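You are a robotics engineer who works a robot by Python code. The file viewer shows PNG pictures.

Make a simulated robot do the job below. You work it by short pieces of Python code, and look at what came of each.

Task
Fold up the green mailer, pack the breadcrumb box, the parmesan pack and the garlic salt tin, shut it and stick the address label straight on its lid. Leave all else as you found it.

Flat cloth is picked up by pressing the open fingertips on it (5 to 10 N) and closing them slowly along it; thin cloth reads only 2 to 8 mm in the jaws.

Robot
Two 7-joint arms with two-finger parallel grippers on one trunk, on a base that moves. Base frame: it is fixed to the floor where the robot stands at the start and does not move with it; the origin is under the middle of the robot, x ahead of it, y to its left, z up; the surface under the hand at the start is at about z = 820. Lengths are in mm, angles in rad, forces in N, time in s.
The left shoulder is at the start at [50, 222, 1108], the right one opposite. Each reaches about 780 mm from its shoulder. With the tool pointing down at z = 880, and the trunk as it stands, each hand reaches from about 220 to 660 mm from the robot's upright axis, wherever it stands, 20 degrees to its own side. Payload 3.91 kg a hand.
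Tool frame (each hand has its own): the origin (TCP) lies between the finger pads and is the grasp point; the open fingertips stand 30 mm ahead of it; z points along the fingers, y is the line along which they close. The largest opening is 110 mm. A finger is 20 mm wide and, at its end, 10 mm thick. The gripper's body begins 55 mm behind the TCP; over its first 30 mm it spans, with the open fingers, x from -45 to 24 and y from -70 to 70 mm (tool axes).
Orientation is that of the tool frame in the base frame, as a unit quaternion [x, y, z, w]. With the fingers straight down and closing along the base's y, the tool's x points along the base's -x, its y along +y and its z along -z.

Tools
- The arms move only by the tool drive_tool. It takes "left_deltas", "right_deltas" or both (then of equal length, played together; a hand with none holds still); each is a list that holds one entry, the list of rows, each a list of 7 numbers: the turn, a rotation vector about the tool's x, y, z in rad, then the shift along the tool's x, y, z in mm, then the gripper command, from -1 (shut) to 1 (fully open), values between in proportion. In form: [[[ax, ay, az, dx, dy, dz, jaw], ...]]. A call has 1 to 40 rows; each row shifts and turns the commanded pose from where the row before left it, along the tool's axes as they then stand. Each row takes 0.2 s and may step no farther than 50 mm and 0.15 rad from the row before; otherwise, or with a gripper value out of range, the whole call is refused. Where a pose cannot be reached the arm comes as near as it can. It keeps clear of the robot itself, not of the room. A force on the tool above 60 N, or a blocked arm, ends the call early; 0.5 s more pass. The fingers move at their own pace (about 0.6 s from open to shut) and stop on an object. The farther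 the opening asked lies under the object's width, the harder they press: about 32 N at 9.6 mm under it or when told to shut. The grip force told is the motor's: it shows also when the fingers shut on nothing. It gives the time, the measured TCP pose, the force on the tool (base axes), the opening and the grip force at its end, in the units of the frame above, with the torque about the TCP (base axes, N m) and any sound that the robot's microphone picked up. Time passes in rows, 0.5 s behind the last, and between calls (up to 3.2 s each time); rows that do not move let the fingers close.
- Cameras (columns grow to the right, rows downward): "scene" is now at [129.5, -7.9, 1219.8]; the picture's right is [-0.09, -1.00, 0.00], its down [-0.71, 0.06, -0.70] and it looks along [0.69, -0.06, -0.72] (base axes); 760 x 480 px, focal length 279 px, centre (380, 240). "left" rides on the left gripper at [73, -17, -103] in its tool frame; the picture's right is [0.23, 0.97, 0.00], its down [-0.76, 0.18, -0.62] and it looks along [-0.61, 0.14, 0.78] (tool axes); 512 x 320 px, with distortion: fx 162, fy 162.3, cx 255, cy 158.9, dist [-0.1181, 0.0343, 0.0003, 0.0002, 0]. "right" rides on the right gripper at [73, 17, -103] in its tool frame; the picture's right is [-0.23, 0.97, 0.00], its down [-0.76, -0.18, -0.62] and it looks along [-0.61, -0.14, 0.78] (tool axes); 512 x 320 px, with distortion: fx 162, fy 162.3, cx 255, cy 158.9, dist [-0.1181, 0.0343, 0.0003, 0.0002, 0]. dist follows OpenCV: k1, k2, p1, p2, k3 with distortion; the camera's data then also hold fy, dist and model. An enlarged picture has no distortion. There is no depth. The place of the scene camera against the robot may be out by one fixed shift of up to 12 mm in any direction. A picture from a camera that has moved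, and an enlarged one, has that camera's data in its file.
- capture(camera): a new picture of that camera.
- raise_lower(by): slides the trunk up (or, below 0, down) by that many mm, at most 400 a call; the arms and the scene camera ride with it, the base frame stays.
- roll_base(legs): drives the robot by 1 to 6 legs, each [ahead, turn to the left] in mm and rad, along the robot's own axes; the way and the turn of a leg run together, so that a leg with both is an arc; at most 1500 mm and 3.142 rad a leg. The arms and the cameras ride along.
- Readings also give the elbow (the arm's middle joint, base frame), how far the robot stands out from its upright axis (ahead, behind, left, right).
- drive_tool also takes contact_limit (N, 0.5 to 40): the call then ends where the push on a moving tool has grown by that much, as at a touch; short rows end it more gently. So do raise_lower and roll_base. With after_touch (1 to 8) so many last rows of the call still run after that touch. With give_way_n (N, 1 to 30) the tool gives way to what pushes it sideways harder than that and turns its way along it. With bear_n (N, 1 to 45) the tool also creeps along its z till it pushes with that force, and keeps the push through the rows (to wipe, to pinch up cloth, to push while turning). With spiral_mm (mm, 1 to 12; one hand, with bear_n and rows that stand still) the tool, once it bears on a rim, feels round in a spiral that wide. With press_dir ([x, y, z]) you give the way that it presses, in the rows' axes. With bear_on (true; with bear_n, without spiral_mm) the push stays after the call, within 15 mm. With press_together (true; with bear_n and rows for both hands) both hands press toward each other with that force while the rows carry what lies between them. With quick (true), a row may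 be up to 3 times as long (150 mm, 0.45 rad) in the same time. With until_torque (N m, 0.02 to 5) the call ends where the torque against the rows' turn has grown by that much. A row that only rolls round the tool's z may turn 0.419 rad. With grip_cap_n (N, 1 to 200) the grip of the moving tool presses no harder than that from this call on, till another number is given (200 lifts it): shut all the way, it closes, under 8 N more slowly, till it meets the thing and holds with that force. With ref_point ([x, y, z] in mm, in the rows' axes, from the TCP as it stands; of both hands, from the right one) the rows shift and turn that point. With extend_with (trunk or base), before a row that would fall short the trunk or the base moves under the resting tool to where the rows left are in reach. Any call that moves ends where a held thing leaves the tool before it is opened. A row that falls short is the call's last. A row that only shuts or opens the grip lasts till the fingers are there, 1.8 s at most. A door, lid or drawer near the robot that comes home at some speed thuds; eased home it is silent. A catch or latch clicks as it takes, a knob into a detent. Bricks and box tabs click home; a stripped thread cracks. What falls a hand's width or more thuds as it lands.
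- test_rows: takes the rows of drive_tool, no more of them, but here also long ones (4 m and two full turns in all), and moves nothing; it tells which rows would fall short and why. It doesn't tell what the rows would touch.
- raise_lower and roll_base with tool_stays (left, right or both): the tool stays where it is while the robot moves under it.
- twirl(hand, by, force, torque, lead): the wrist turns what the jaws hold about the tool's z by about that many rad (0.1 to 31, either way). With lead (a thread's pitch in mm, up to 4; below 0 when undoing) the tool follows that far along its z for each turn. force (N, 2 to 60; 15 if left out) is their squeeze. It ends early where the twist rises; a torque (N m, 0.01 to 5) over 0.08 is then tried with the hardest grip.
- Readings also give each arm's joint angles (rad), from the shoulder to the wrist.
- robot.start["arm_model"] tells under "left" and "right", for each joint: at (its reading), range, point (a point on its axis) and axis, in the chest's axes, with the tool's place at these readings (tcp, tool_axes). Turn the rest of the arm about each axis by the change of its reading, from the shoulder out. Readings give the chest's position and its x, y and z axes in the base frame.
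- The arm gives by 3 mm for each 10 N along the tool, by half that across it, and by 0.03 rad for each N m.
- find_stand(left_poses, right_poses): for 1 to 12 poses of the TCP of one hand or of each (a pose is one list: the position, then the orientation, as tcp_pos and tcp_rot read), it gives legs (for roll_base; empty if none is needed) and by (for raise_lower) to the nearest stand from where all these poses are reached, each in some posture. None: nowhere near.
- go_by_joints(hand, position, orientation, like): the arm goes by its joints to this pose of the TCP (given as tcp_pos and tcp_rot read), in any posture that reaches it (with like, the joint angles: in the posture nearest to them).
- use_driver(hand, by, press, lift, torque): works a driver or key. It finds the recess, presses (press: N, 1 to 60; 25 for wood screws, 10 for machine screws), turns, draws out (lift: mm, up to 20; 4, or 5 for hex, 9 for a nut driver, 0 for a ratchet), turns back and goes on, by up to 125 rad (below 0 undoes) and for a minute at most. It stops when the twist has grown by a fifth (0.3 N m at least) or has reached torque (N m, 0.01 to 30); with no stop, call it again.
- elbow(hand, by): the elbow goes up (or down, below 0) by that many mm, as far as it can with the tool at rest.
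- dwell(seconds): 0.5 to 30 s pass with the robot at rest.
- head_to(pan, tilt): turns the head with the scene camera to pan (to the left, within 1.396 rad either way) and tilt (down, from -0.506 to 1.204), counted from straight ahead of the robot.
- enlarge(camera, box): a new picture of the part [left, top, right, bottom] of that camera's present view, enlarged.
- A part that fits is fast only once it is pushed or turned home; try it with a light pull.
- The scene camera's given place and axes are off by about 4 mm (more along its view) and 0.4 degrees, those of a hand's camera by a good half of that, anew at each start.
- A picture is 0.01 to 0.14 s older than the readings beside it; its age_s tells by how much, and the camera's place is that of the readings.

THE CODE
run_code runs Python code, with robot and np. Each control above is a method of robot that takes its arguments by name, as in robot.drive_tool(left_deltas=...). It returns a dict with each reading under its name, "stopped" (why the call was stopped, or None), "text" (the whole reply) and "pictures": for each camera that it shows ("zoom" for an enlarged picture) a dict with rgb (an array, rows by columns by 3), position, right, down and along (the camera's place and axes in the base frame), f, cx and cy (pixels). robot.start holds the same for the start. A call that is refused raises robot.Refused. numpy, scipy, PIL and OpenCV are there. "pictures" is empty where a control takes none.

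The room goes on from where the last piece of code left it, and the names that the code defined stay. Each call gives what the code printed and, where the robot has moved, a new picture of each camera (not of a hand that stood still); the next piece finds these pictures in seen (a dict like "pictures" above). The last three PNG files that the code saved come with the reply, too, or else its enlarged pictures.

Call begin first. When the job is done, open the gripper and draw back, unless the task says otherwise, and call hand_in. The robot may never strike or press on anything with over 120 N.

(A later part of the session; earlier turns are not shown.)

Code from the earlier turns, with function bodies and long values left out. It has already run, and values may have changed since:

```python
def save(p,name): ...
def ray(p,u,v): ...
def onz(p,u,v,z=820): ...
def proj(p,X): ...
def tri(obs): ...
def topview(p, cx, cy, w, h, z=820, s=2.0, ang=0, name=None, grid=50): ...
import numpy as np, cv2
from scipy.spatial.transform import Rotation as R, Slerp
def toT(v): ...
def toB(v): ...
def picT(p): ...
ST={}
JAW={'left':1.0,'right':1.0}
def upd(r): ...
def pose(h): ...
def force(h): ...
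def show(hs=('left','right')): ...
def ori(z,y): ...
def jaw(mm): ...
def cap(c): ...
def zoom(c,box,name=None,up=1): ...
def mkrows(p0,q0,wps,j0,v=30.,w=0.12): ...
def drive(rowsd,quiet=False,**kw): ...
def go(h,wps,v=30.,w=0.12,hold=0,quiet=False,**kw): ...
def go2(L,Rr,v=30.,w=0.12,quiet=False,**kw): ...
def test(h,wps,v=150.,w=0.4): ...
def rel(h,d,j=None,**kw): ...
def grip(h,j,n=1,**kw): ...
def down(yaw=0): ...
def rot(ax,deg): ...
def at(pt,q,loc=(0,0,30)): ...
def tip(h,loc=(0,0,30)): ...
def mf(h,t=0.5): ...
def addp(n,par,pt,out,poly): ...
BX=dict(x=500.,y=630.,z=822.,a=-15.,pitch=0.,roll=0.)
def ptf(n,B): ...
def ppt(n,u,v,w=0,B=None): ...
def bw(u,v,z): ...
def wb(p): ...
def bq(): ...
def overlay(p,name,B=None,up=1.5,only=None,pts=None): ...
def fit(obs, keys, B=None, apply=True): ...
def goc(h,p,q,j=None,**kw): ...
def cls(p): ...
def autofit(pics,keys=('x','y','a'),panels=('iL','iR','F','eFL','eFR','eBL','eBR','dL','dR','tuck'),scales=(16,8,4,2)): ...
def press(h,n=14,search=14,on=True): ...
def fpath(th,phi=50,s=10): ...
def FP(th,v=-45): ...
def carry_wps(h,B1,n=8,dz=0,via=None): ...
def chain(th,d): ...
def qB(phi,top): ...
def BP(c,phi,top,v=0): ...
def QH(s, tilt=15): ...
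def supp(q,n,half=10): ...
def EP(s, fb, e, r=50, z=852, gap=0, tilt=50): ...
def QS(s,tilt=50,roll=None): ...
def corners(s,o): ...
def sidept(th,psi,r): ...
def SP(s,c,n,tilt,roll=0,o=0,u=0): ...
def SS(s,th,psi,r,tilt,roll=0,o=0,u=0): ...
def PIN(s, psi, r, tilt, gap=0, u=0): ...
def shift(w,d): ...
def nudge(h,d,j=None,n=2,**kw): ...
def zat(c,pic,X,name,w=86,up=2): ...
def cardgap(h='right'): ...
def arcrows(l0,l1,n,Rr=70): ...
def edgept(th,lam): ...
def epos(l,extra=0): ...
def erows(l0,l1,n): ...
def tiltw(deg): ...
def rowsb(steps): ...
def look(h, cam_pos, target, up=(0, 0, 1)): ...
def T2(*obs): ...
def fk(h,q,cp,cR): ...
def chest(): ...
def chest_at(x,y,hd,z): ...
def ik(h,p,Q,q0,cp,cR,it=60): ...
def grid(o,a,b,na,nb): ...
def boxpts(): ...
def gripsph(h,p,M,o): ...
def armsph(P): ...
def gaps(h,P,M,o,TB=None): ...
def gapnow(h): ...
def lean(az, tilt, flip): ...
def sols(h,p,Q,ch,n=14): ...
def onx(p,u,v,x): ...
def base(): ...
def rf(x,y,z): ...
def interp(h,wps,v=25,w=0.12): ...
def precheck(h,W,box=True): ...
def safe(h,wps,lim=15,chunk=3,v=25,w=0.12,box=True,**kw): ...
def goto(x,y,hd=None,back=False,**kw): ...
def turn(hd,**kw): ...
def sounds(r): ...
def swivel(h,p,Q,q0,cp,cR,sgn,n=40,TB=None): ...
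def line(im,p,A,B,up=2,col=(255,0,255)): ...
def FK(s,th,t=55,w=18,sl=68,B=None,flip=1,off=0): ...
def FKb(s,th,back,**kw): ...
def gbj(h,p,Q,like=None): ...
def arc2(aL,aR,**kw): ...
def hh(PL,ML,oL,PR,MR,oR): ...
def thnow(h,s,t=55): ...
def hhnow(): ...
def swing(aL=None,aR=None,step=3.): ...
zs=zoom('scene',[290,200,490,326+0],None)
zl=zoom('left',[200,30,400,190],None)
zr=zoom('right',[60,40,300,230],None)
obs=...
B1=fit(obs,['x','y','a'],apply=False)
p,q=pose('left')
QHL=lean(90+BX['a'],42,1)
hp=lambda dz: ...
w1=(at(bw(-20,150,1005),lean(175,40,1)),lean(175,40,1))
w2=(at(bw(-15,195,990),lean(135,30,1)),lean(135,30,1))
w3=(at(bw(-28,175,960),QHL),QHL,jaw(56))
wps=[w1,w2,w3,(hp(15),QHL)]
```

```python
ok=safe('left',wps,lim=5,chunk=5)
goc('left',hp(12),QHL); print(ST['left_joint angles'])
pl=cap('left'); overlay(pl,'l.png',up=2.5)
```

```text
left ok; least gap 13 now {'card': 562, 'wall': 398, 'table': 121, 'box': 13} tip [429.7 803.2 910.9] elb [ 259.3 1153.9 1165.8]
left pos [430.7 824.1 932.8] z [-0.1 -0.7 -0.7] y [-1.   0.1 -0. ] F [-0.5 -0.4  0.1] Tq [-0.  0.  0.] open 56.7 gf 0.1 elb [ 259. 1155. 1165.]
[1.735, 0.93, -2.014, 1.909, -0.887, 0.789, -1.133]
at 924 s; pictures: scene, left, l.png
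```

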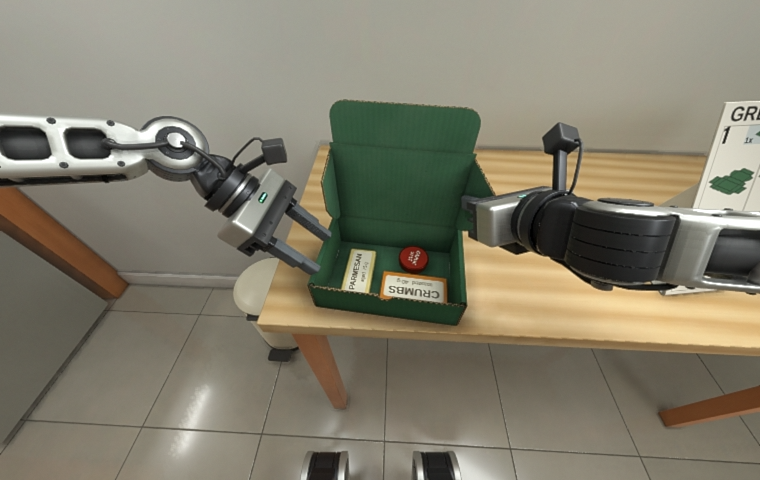

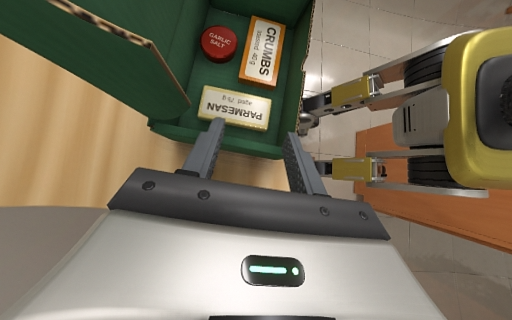

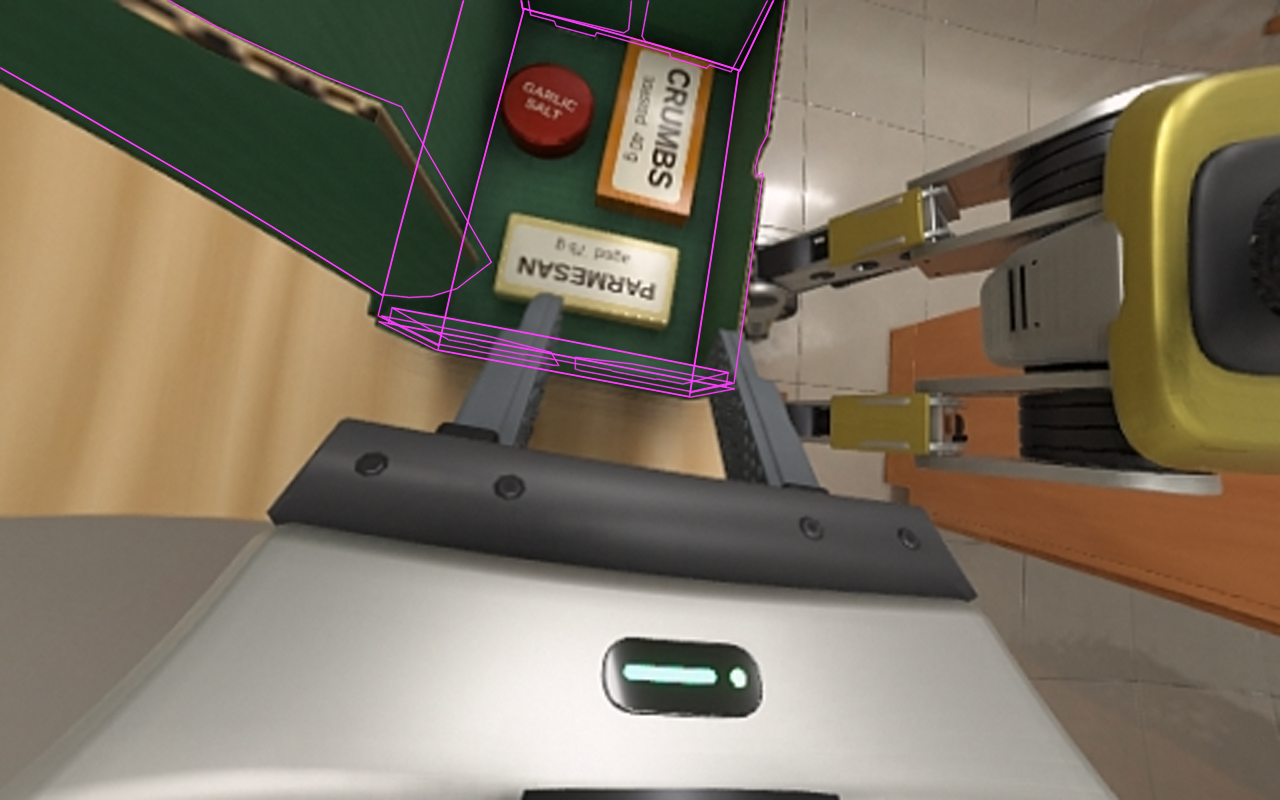

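```python
BX['dL']=89
okp=press('left',n=12,search=20)
print(wb(tip('left',(-10,0,30))).round(1))
t=test('right',[FK(-1,a) for a in range(68,138,3)],v=40,w=0.15)
```

```text
touch at tip [428.5 803.7 899.7]
  >> heard: click, click
left pos [429.9 823.6 919.5] z [-0.1 -0.7 -0.7] y [-1.   0.1 -0. ] F [-1.7  0.5 12.7] Tq [-0.2  0.2 -0.1] open 56.5 gf 0.2 elb [ 260. 1155. 1160.]
[-28.4 112.9 890.6]
right 24 rows: right hand would fall short: row 2 (row 2: joint 5 at its end (1 is at the shoulder); short by 4.0 mm and 0.052 rad; another posture of the arm reaches the last pose; with extend_with the robot looks for a place from which the rows are in reach)
at 928 s; pictures: scene, left
```

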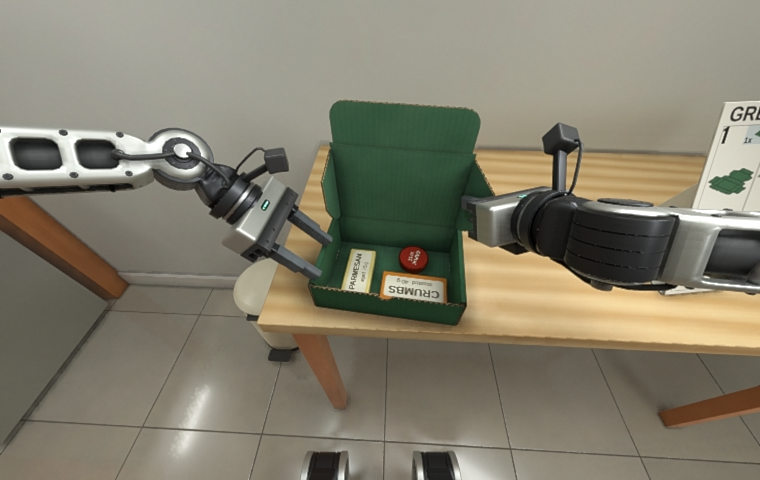

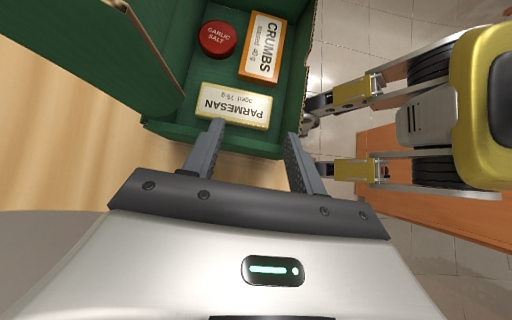

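```python
r=upd(robot.elbow(hand='right',by=60)); sounds(r); print(ST['right_joint angles'])
t=test('right',[FK(-1,a) for a in range(68,138,3)],v=40,w=0.15)
if 'every row' in t['text']:
    go('right',[FK(-1,66)+(jaw(4.5),3)],quiet=True)
    swing(None,105); BX['dL']=89
    pl=cap('left'); overlay(pl,'l.png',up=2.5)
```

```text
>> right hand out of reach, approached as far as the arm can: row 1
[1.33, 1.054, -1.632, 2.428, -2.868, 1.114, 1.396]
right 24 rows: right hand would fall short: row 2 (row 2: joint 5 at its end (1 is at the shoulder); short by 4.0 mm and 0.052 rad; another posture of the arm reaches the last pose; with extend_with the robot looks for a place from which the rows are in reach)
at 928 s; pictures: scene
```

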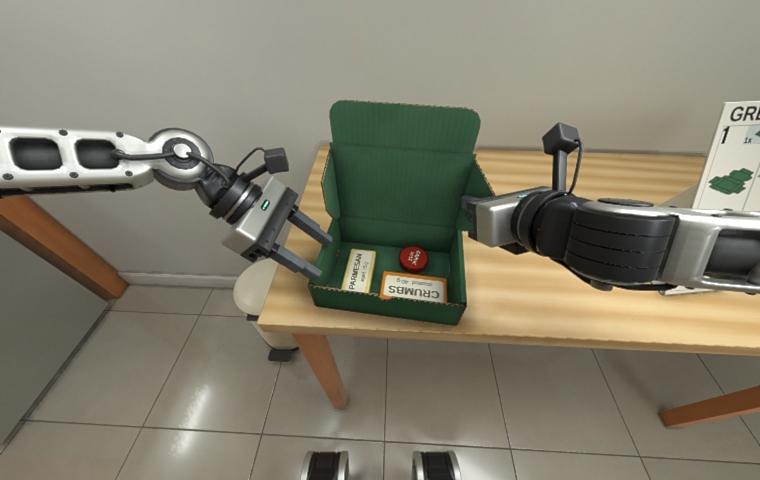

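```python
tt=lambda a: float(np.interp(a,[60,95,120],[52,52,60]))
wps=[FK(-1,65,t=56)+(None,1),FK(-1,65,t=52)+(None,1)]+[FK(-1,a,t=tt(a))+(None,1) for a in range(68,138,3)]
t=test('right',wps,v=40,w=0.15)
```

```text
right 26 rows: every row is in reach
at 928 s; pictures: scene
```

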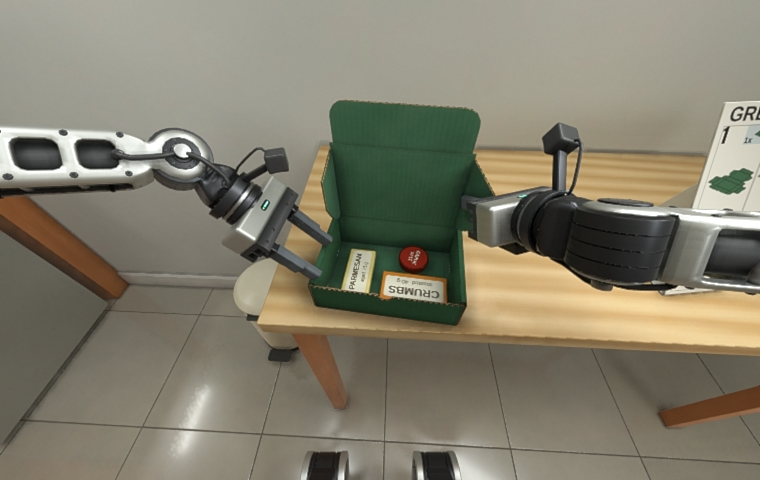

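```python
def runR(angles):
    angles=list(angles)
    while angles:
        r=go('right',[FK(-1,a,t=tt(a))+(None,1) for a in angles],quiet=True)
        if not r['stopped']: break
        print('stop',r['stopped'])
        if 'held thing' not in r['stopped']: break
        q=pose('right')[1]; i=int(np.argmin([(q.inv()*FK(-1,a,t=tt(a))[1]).magnitude() for a in angles])); angles=angles[i+1:]
    show(); print(ST['right_joint angles'],'gap',hhnow())
go('right',[FK(-1,65,t=56)+(jaw(4.5),2),FK(-1,65,t=52)+(None,2)],quiet=True)
runR(range(68,111,3)); BX['dR']=110
pl=cap('left'); overlay(pl,'l.png',up=2.5)
```

```text
left pos [429.9 823.1 919.4] z [-0.1 -0.7 -0.7] y [-1.   0.1  0. ] F [-2.7  0.3 12.6] Tq [-0.1  0.2  0. ] open 56.5 gf 0.6 elb [ 262. 1151. 1164.]
right pos [474.1 603.8 973.9] z [ 0.8 -0.4 -0.6] y [-0.4 -0.9  0. ] F [-0.1 -1.8 -0.1] Tq [ 0. -0. -0.] open 5.3 gf 0.7 elb [ 387.  398. 1137.]
[1.548, 0.379, -1.801, 2.15, -2.491, 2.016, 2.168] gap 110
at 933 s; pictures: scene, right, l.png
```

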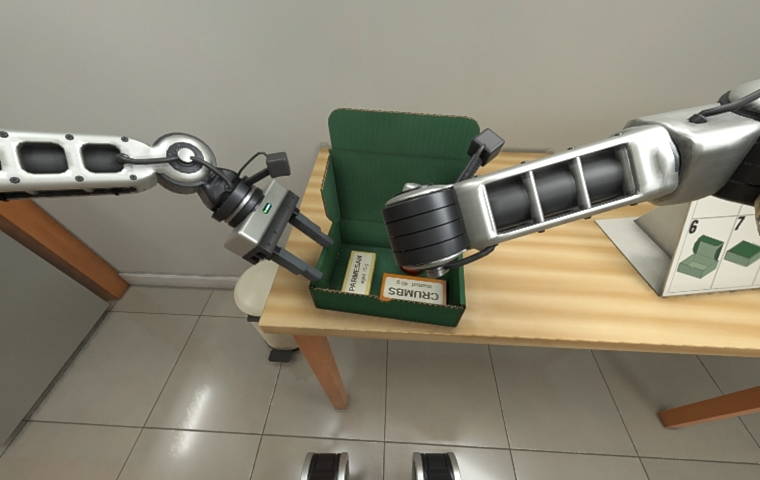

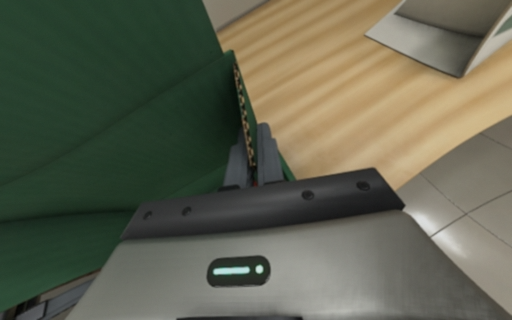

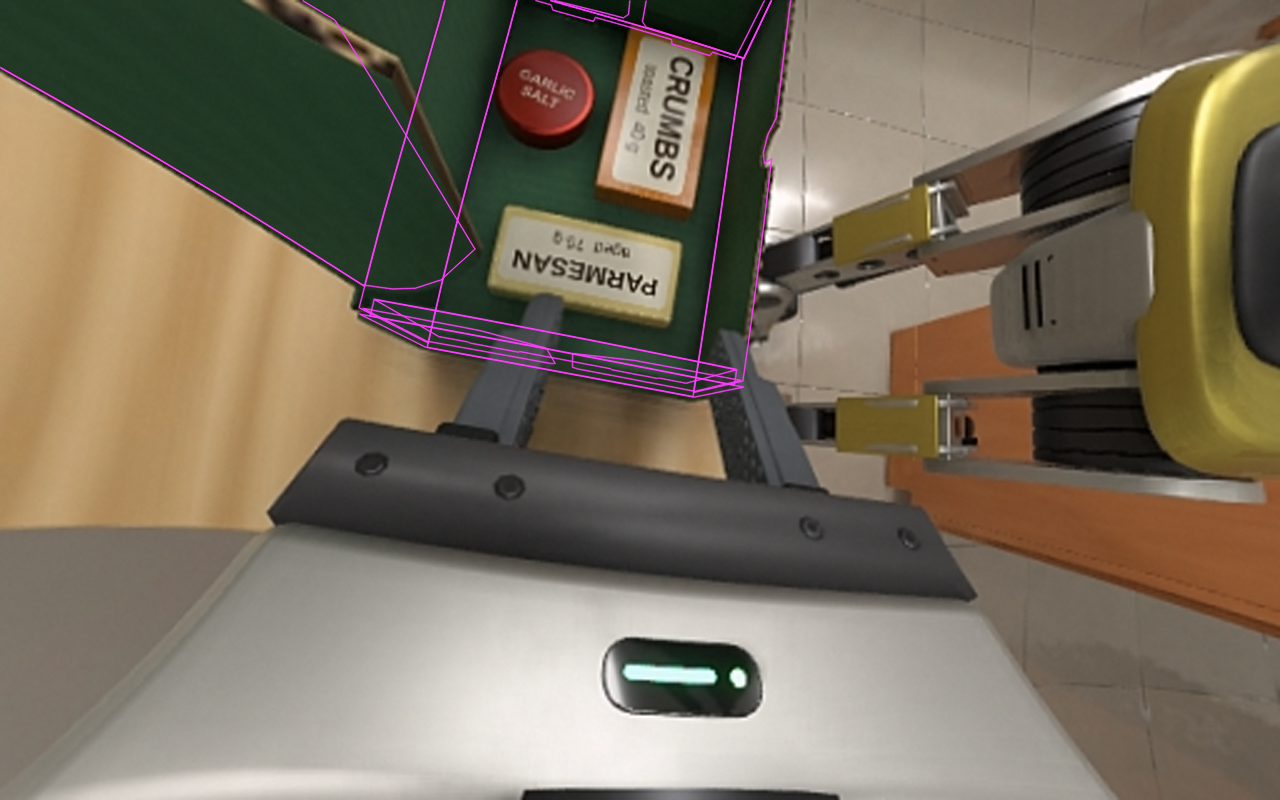

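```python
runR(list(range(113,135,3))+[136])
runR(list(range(133,91,-3))+[92])
grip('right',jaw(24),n=3); BX['dR']=90
zr=zoom('right',[112,30,312,190],None); overlay(zr,'r.png',up=2.5)
pl=cap('left'); overlay(pl,'l.png',up=2.5)
```

```text
left pos [430.  823.2 919.4] z [-0.1 -0.7 -0.7] y [-1.   0.1  0. ] F [-1.5  1.4 12.5] Tq [-0.1  0.1  0.1] open 56.5 gf 0.6 elb [ 262. 1151. 1164.]
right pos [484.3 622.8 974.6] z [ 0.5 -0.7 -0.5] y [-0.8 -0.6  0. ] F [-0.5 -2.4  1.5] Tq [ 0. -0.  0.] open 5.4 gf 1.0 elb [ 395.  490. 1195.]
[1.744, 0.056, -2.009, 1.759, -1.998, 2.018, 2.566] gap 32
left pos [430.1 823.3 919.4] z [-0.1 -0.7 -0.7] y [-1.   0.1  0. ] F [-2.6  0.2 12.5] Tq [-0.2  0.2  0. ] open 56.5 gf 0.8 elb [ 262. 1151. 1164.]
right pos [471.7 590.3 976.5] z [ 0.8 -0.1 -0.6] y [-0.1 -1.  -0. ] F [ 0.1  0.  -0.5] Tq [0. 0. 0.] open 4.9 gf 0.1 elb [ 361.  361. 1244.]
[1.97, 0.478, -2.19, 2.321, -2.414, 1.457, 2.194] gap 145
right pos [471.6 590.4 976.1] z [ 0.8 -0.1 -0.6] y [-0.1 -1.  -0. ] F [ 0.7  0.2 -0.7] Tq [0. 0. 0.] open 23.7 gf 0.0 elb [ 361.  361. 1244.]
at 940 s; pictures: scene, right, r.png, l.png
```

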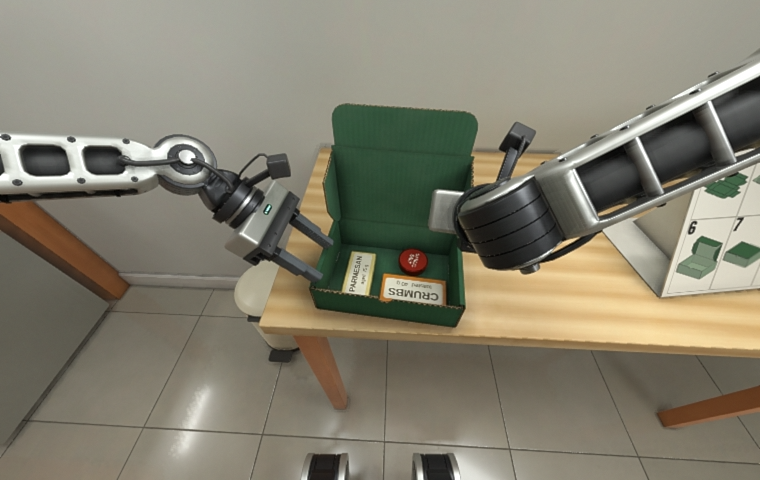

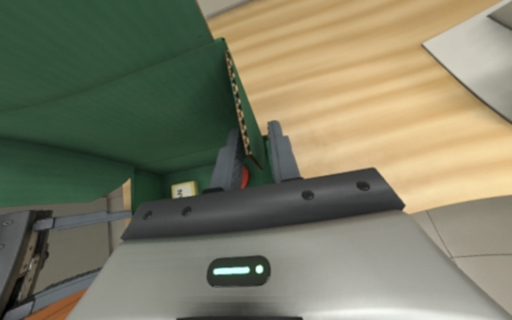

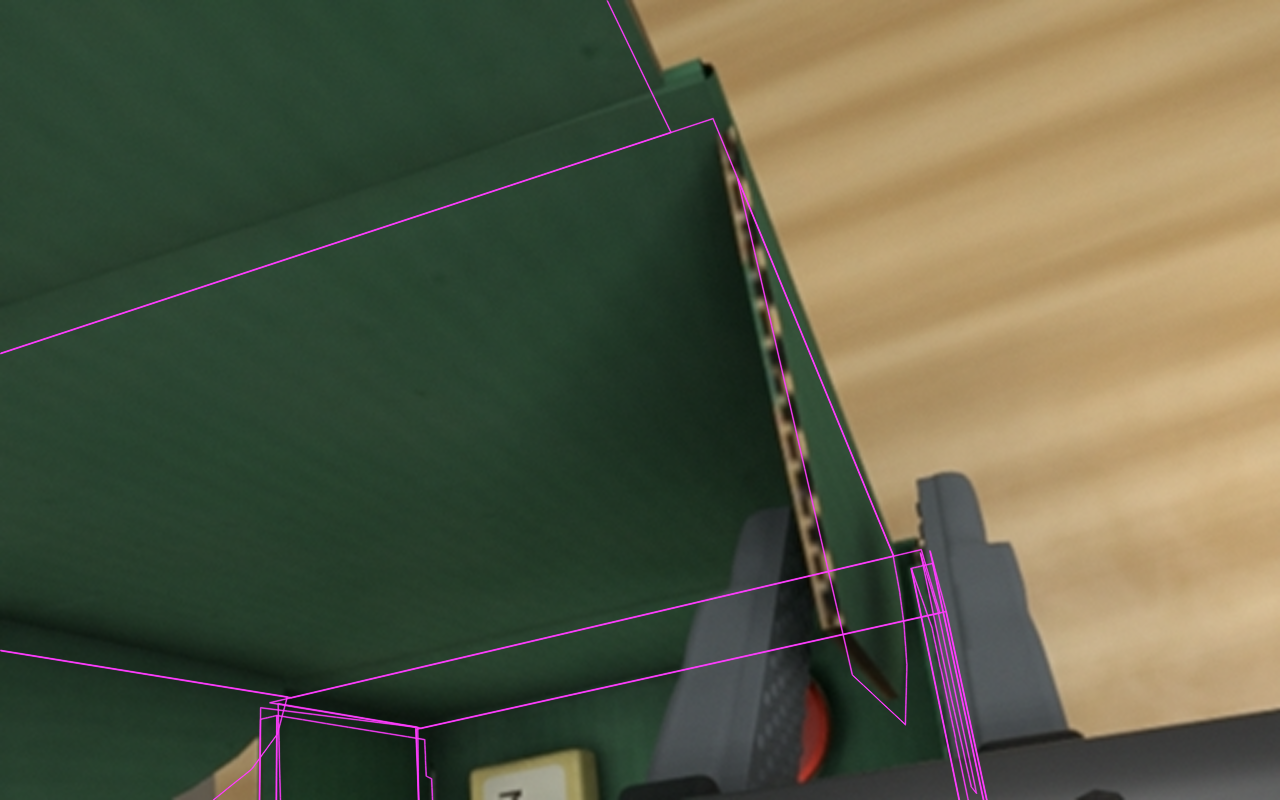

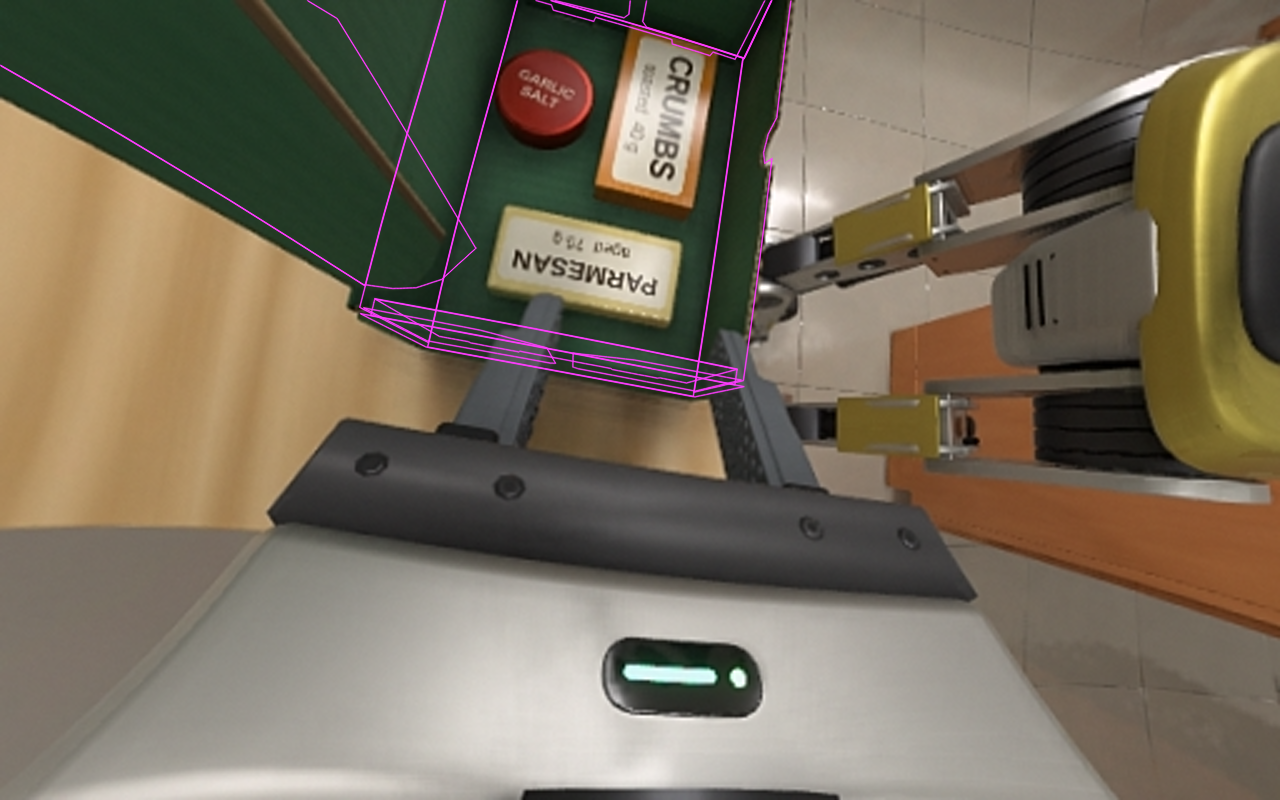

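```python
BX['lid']=-1.5; BX['dR']=90.5
src='''
def TK(th,be=30,r=18,v=0,back=0,lid=None):
    B=dict(BX); B['tuck']=th
    if lid is not None: B['lid']=lid
    q,tr=ptf('tuck',B); er=q.apply([1,0,0]); es=q.apply([0,-1,0]); a=np.radians(be)
    z=-(np.cos(a)*er+np.sin(a)*es); x=(np.sin(a)*er-np.cos(a)*es); y=np.cross(z,x)
    Q=R.from_matrix(np.stack([x,y,z],1)); P=tr+q.apply([287+r,v,0])
    return at(P,Q)-z*back,Q
'''
exec(src); open('/workdir/lib8.py','a').write(src)
p,q=pose('right')
a=BX['a']
wR=[(p-q.apply([0,0,40])+[0,0,25],q),(at(bw(-15,-125,1040),lean(185+a,38,1)),lean(185+a,38,1)),(at(bw(0,-150,1090),lean(230+a,25,1)),lean(230+a,25,1)),(at(bw(40,-110,1130),TK(0)[1]),TK(0)[1],jaw(30)),TK(0,back=80)]
print(precheck('right',interp('right',wR)))
test('right',wR,v=30,w=0.12)
cp,cR=chest()
for th in(0,40,80,113):
    S=sorted(sols('right',*TK(th),(cp,cR),n=8),key=lambda x:x[1][3][2]); print(th,len(S))
    for x in S[:1]+S[-1:]: print('     ',x[0].round(2),x[1][3].round(),x[2])
```

```text
{'card': 265, 'wall': 299, 'box': 4, 'table': 171}
right 21 rows: every row is in reach
0 7
      [ 1.1  0.2 -0.5  1.5 -1.9  2.  -0.5] [ 377.  440. 1045.] {'card': 197, 'wall': 299, 'table': 162, 'box': 6}
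      [ 1.9  0.5 -1.8  1.5 -0.9  1.1 -0.6] [ 358.  351. 1237.] {'card': 227, 'wall': 299, 'table': 280, 'box': 5}
40 6
      [ 1.2  0.6 -1.   2.1 -2.2  1.4 -0.3] [ 353.  332. 1079.] {'card': 157, 'wall': 341, 'table': 197, 'box': -3}
      [ 2.5  0.4 -2.4  2.1 -2.   0.4  0.4] [ 287.  377. 1361.] {'card': 344, 'wall': 341, 'table': 245, 'box': -3}
80 3
      [ 0.5  0.4 -0.8  2.4 -0.1 -1.2  2.4] [245. 381. 906.] {'card': 202, 'wall': 376, 'table': 167, 'box': 2}
      [ 1.5  0.7 -1.8  2.4 -0.1 -1.3 -3. ] [ 349.  312. 1123.] {'card': 171, 'wall': 376, 'table': 167, 'box': 2}
113 4
      [-0.1 -0.1 -0.4  2.1 -2.8  0.2 -2.1] [ 82. 494. 853.] {'card': 351, 'wall': 371, 'table': 94, 'box': -4}
      [ 0.4  0.6 -1.   2.1 -1.1 -0.7  3. ] [219. 333. 915.] {'card': 201, 'wall': 371, 'table': 92, 'box': -4}
at 940 s; pictures: scene
```

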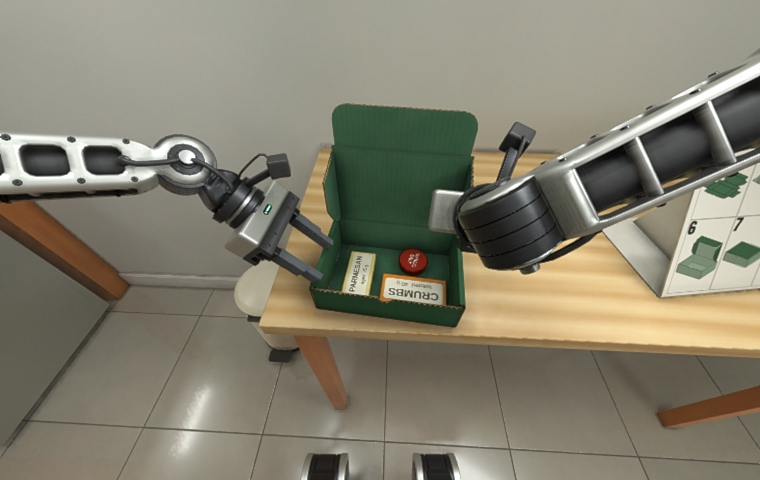

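```python
src='''
def TK(th,be=30,r=18,v=0,back=0,lid=None,flip=1):
    B=dict(BX); B['tuck']=th
    if lid is not None: B['lid']=lid
    q,tr=ptf('tuck',B); er=q.apply([1,0,0]); es=q.apply([0,-1,0]); a=np.radians(be)
    z=-(np.cos(a)*er+np.sin(a)*es); x=(np.sin(a)*er-np.cos(a)*es)*flip; y=np.cross(z,x)
    Q=R.from_matrix(np.stack([x,y,z],1)); P=tr+q.apply([287+r,v,0])
    return at(P,Q)-z*back,Q
def tst(h,wps,v=150,w=0.6):
    p,q=pose(h); rows=mkrows(p,q,wps,JAW[h],v,w)
    try:
        r=robot.test_rows(**{h+'_deltas':[rows]}); return len(rows),r['text'][:260]
    except robot.Refused as e: return len(rows),str(e)[:200]
'''
exec(src); open('/workdir/lib8.py','a').write(src)
for be in(0,15,30,45,55):
    w=wR[:3]+[(at(bw(40,-110,1130),TK(0,be)[1]),TK(0,be)[1]),TK(0,be,back=80),TK(0,be)]+[TK(x,be) for x in range(5,116,5)]
    print(be,tst('right',w))
```

```text
0 (31, 'right hand would fall short: row 30, 31 (row 30: joint 2, 3, 6 at its end (1 is at the shoulder); short by 4.0 mm and 0.052 rad; another posture of the arm reaches the last pose; with extend_with the robot looks for a place from which the rows are in reach)')
15 (31, 'right hand would fall short: row 29, 30, 31 (row 29: joint 3, 5 at its end (1 is at the shoulder); short by 6.0 mm and 0.087 rad; another posture of the arm reaches the last pose; with extend_with the robot looks for a place from which the rows are in reach)')
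30 (31, 'right hand would fall short: row 23, 24, 25, 26, 27, 28, 29, 30, 31 (row 23: joint 5 at its end (1 is at the shoulder); short by 5.0 mm and 0.105 rad; another posture of the arm reaches the last pose; with extend_with the robot looks for a place from which the')
45 (31, 'every row is in reach')
55 (31, 'every row is in reach')
at 940 s; pictures: scene
```

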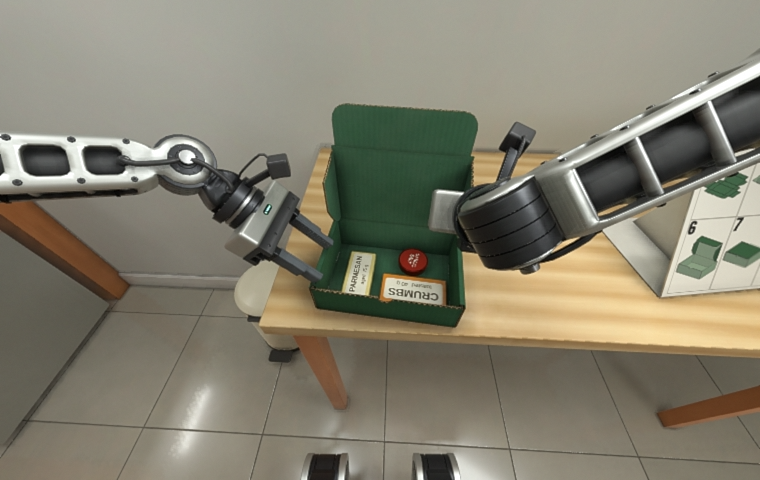

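```python
for be in(-15,-8,0,8,15):
  for lid in(-10,):
    w=wR[:3]+[(at(bw(40,-110,1130),TK(0,be)[1]),TK(0,be)[1]),TK(0,be,back=80),TK(0,be)]+[TK(x,be,lid=float(np.interp(x,[0,60,115],[-1.5,-1.5,lid]))) for x in range(5,121,5)]
    print(be,lid,tst('right',w))
for be in(0,):
  for th in(60,90,103):
    S=sorted(sols('right',*TK(th,be),(cp,cR),n=12),key=lambda x:x[1][3][2]); print(th,len(S))
    for x in S[::2]: print('     ',x[0].round(2),x[1][3].round(),x[2])
```

```text
-15 -10 (32, 'right hand would fall short: row 32 (row 32: joint 2, 6 at its end (1 is at the shoulder); short by 5.0 mm and 0.087 rad; another posture of the arm reaches the last pose; with extend_with the robot looks for a place from which the rows are in reach)')
-8 -10 (32, 'right hand would fall short: row 32 (row 32: joint 2, 3, 6 at its end (1 is at the shoulder); short by 4.0 mm and 0.052 rad; another posture of the arm reaches the last pose; with extend_with the robot looks for a place from which the rows are in reach)')
0 -10 (32, 'right hand would fall short: row 32 (row 32: joint 3, 6 at its end (1 is at the shoulder); short by 4.0 mm and 0.07 rad; another posture of the arm reaches the last pose; with extend_with the robot looks for a place from which the rows are in reach)')
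8 -10 (32, 'right hand would fall short: row 32 (row 32: joint 3, 5, 6 at its end (1 is at the shoulder); short by 7.0 mm and 0.087 rad; another posture of the arm reaches the last pose; with extend_with the robot looks for a place from which the rows are in reach)')
15 -10 (32, 'right hand would fall short: row 29, 30, 31, 32 (row 29: joint 3, 5 at its end (1 is at the shoulder); short by 3.0 mm and 0.035 rad; another posture of the arm reaches the last pose; with extend_with the robot looks for a place from which the rows are in reac')
60 7
      [ 0.6 -0.2 -0.7  2.1 -0.5 -2.   2.1] [274. 559. 924.] {'card': 324, 'wall': 359, 'table': 212, 'box': -7}
      [ 1.6  0.3 -1.5  2.1 -2.5  1.9  0.2] [ 394.  423. 1152.] {'card': 203, 'wall': 359, 'table': 215, 'box': -7}
      [ 2.1  0.2 -2.   2.1 -2.1  1.5  0.6] [ 359.  449. 1296.] {'card': 304, 'wall': 359, 'table': 215, 'box': -7}
      [ 2.5 -0.1 -2.3  2.1 -2.   1.1  0.8] [ 291.  513. 1376.] {'card': 423, 'wall': 359, 'table': 215, 'box': -7}
90 7
      [-0.  -0.3 -0.7  2.1 -1.2 -0.9  2.1] [ 99. 588. 875.] {'card': 426, 'wall': 386, 'table': 147, 'box': 11}
      [-0.  -0.3 -0.7  2.1 -1.2 -0.9  2.1] [ 99. 588. 875.] {'card': 426, 'wall': 386, 'table': 147, 'box': 11}
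      [ 0.4  0.1 -1.   2.1  2.2  1.5 -0.7] [232. 481. 883.] {'card': 274, 'wall': 386, 'table': 148, 'box': 11}
      [ 2.2 -0.3 -2.4  2.1 -2.4  1.7  1.2] [ 328.  584. 1307.] {'card': 413, 'wall': 386, 'table': 148, 'box': 11}
103 4
      [ 0.3  0.1 -1.   2.  -1.2 -1.2  2.6] [189. 474. 866.] {'card': 295, 'wall': 381, 'table': 118, 'box': 5}
      [-0.2 -0.3 -0.6  2.   1.6  0.6 -0.6] [ 66. 585. 876.] {'card': 423, 'wall': 381, 'table': 117, 'box': 5}
at 940 s; pictures: scene
```

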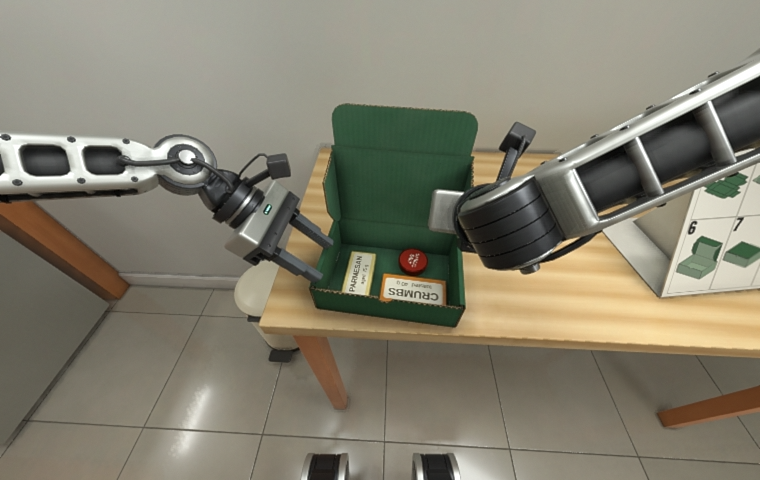

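```python
TK.__defaults__=(0,18,0,0,None,1)
go('right',[wR[0]],v=12,quiet=True)
w=wR[1:3]+[(at(bw(40,-110,1135),TK(0)[1]),TK(0)[1],jaw(30)),TK(0,back=70)]
ok=safe('right',w,lim=3,chunk=3)
goc('right',*TK(0,back=62)); print(ST['right_joint angles'])
pr=cap('right'); overlay(pr,'r.png',up=2.5); ps=cap('scene'); overlay(ps,'s.png',up=1.7)
```

```text
right ok; least gap 28 now {'card': 311, 'wall': 287, 'table': 373, 'box': 28} tip [ 539.   688.6 1122. ] elb [ 363.4  479.3 1287. ]
right pos [ 540.4  689.2 1143.9] z [-0.1  0.  -1. ] y [ 1.  -0.1 -0.1] F [-0.7 -0.2  0.8] Tq [ 0.  0. -0.] open 29.7 gf 0.0 elb [ 365.  472. 1285.]
[2.056, 0.106, -1.782, 0.993, -1.033, 1.742, -0.559]
at 951 s; pictures: scene, right, r.png, s.png
```

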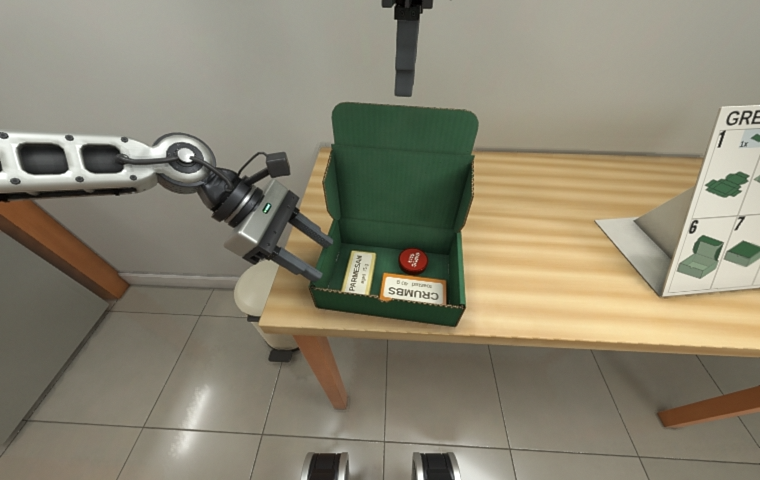

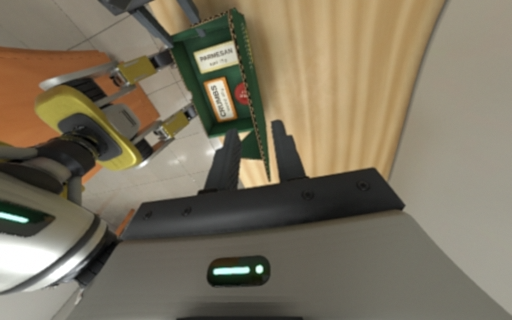

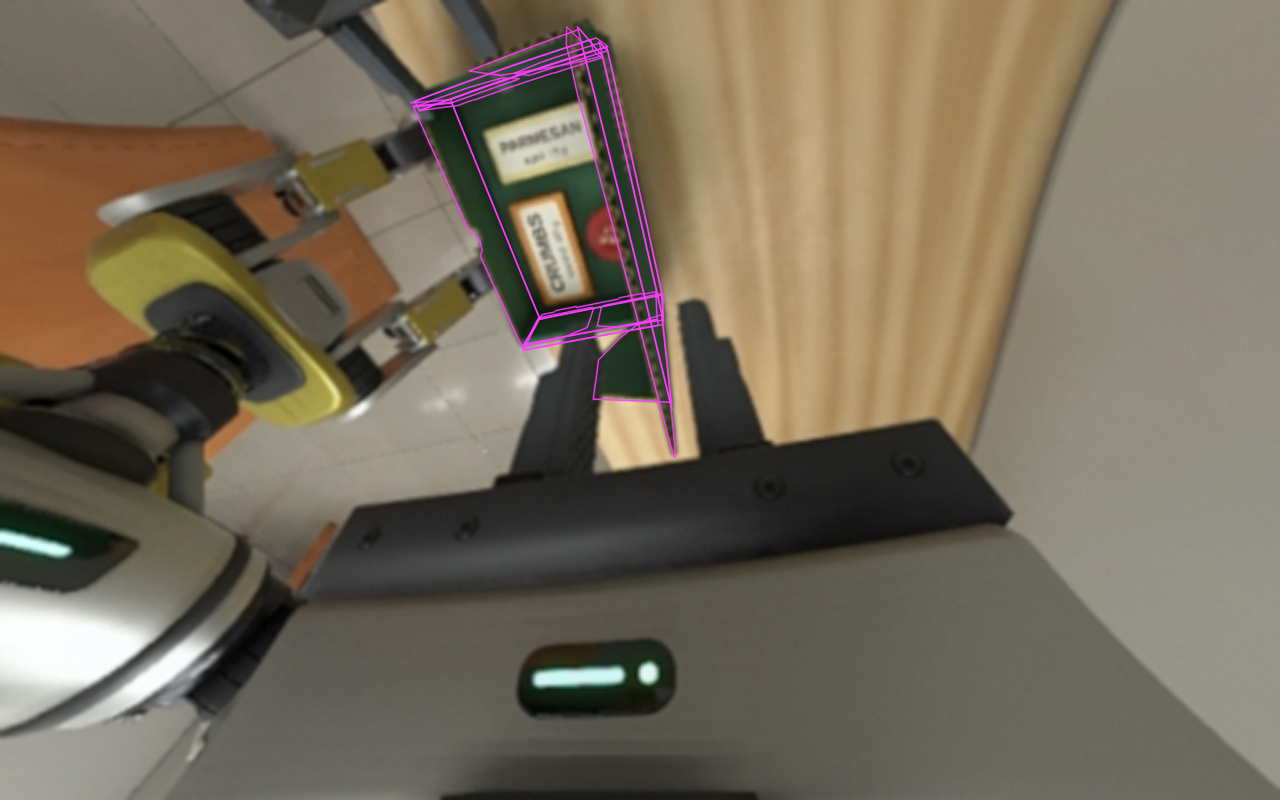

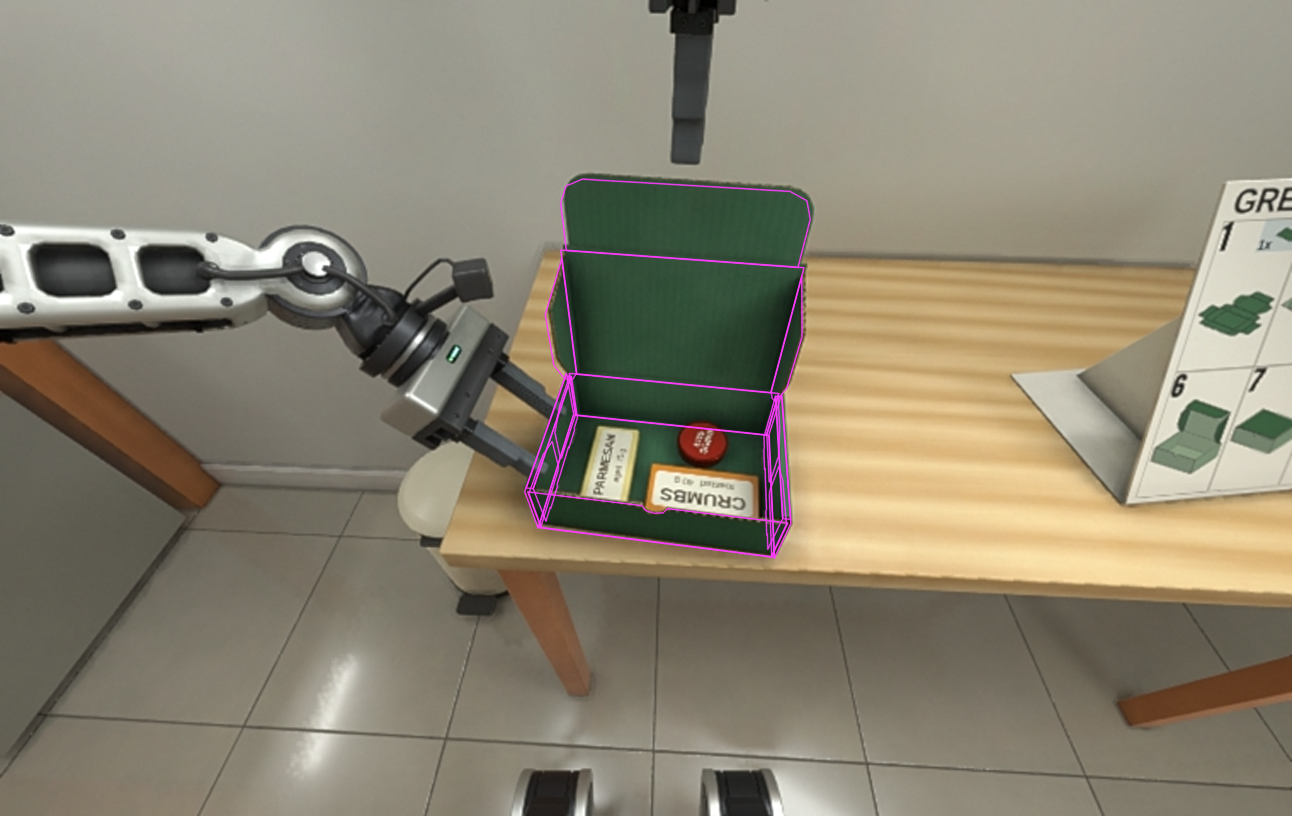

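```python
goc('right',*TK(0))
grip('right',jaw(5),n=7,quiet=True)
ll=lambda x: float(np.interp(x,[0,40,100],[-1.5,-1.5,-10]))
def runT(angles,dz=0):
    angles=list(angles); f=lambda a:(TK(a,lid=ll(a))[0]+[0,0,dz],TK(a,lid=ll(a))[1])
    last=angles[-1]
    while angles:
        r=go('right',[f(a)+(None,1) for a in angles],quiet=True)
        if not r['stopped']: break
        print('stop',r['stopped'])
        if 'held thing' not in r['stopped']: break
        q=pose('right')[1]; i=int(np.argmin([(q.inv()*f(a)[1]).magnitude() for a in angles])); angles=angles[i+1:]
    BX['tuck']=last; BX['lid']=ll(last)
    show(); print(ST['right_joint angles'],'gap',hhnow(),'err',(pose('right')[0]-f(last)[0]).round(1),np.degrees((pose('right')[1].inv()*f(last)[1]).magnitude()).round(1))
t=test('right',[TK(a,lid=ll(a)) for a in range(4,114,4)],v=40,w=0.15)
runT(range(3,61,3))
ps=cap('scene'); overlay(ps,'s.png',up=1.7); pr=cap('right'); overlay(pr,'r.png',up=2.5)
```

```text
right pos [ 536.2  688.  1082.7] z [-0.1  0.  -1. ] y [ 1.  -0.1 -0.1] F [-0.1  0.6  0.4] Tq [0. 0. 0.] open 29.7 gf 0.1 elb [ 377.  458. 1259.]
right 28 rows: every row is in reach
left pos [430.3 823.5 919.5] z [-0.1 -0.7 -0.7] y [-1.   0.1 -0. ] F [-0.4  0.3 11.9] Tq [-0.1  0.1  0. ] open 56.5 gf 0.8 elb [ 261. 1156. 1157.]
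right pos [ 500.3  690.7 1062.8] z [ 0.8 -0.1 -0.6] y [ 0.6 -0.1  0.8] F [-2.6 -1.5  4.1] Tq [0.1 0.2 0. ] open 6.2 gf 3.8 elb [ 336.  461. 1331.]
[2.265, 0.141, -2.103, 2.037, -2.009, 1.29, 0.548] gap 47 err [-1.3 -0.6  1.3] 0.5
at 961 s; pictures: scene, right, s.png, r.png
```

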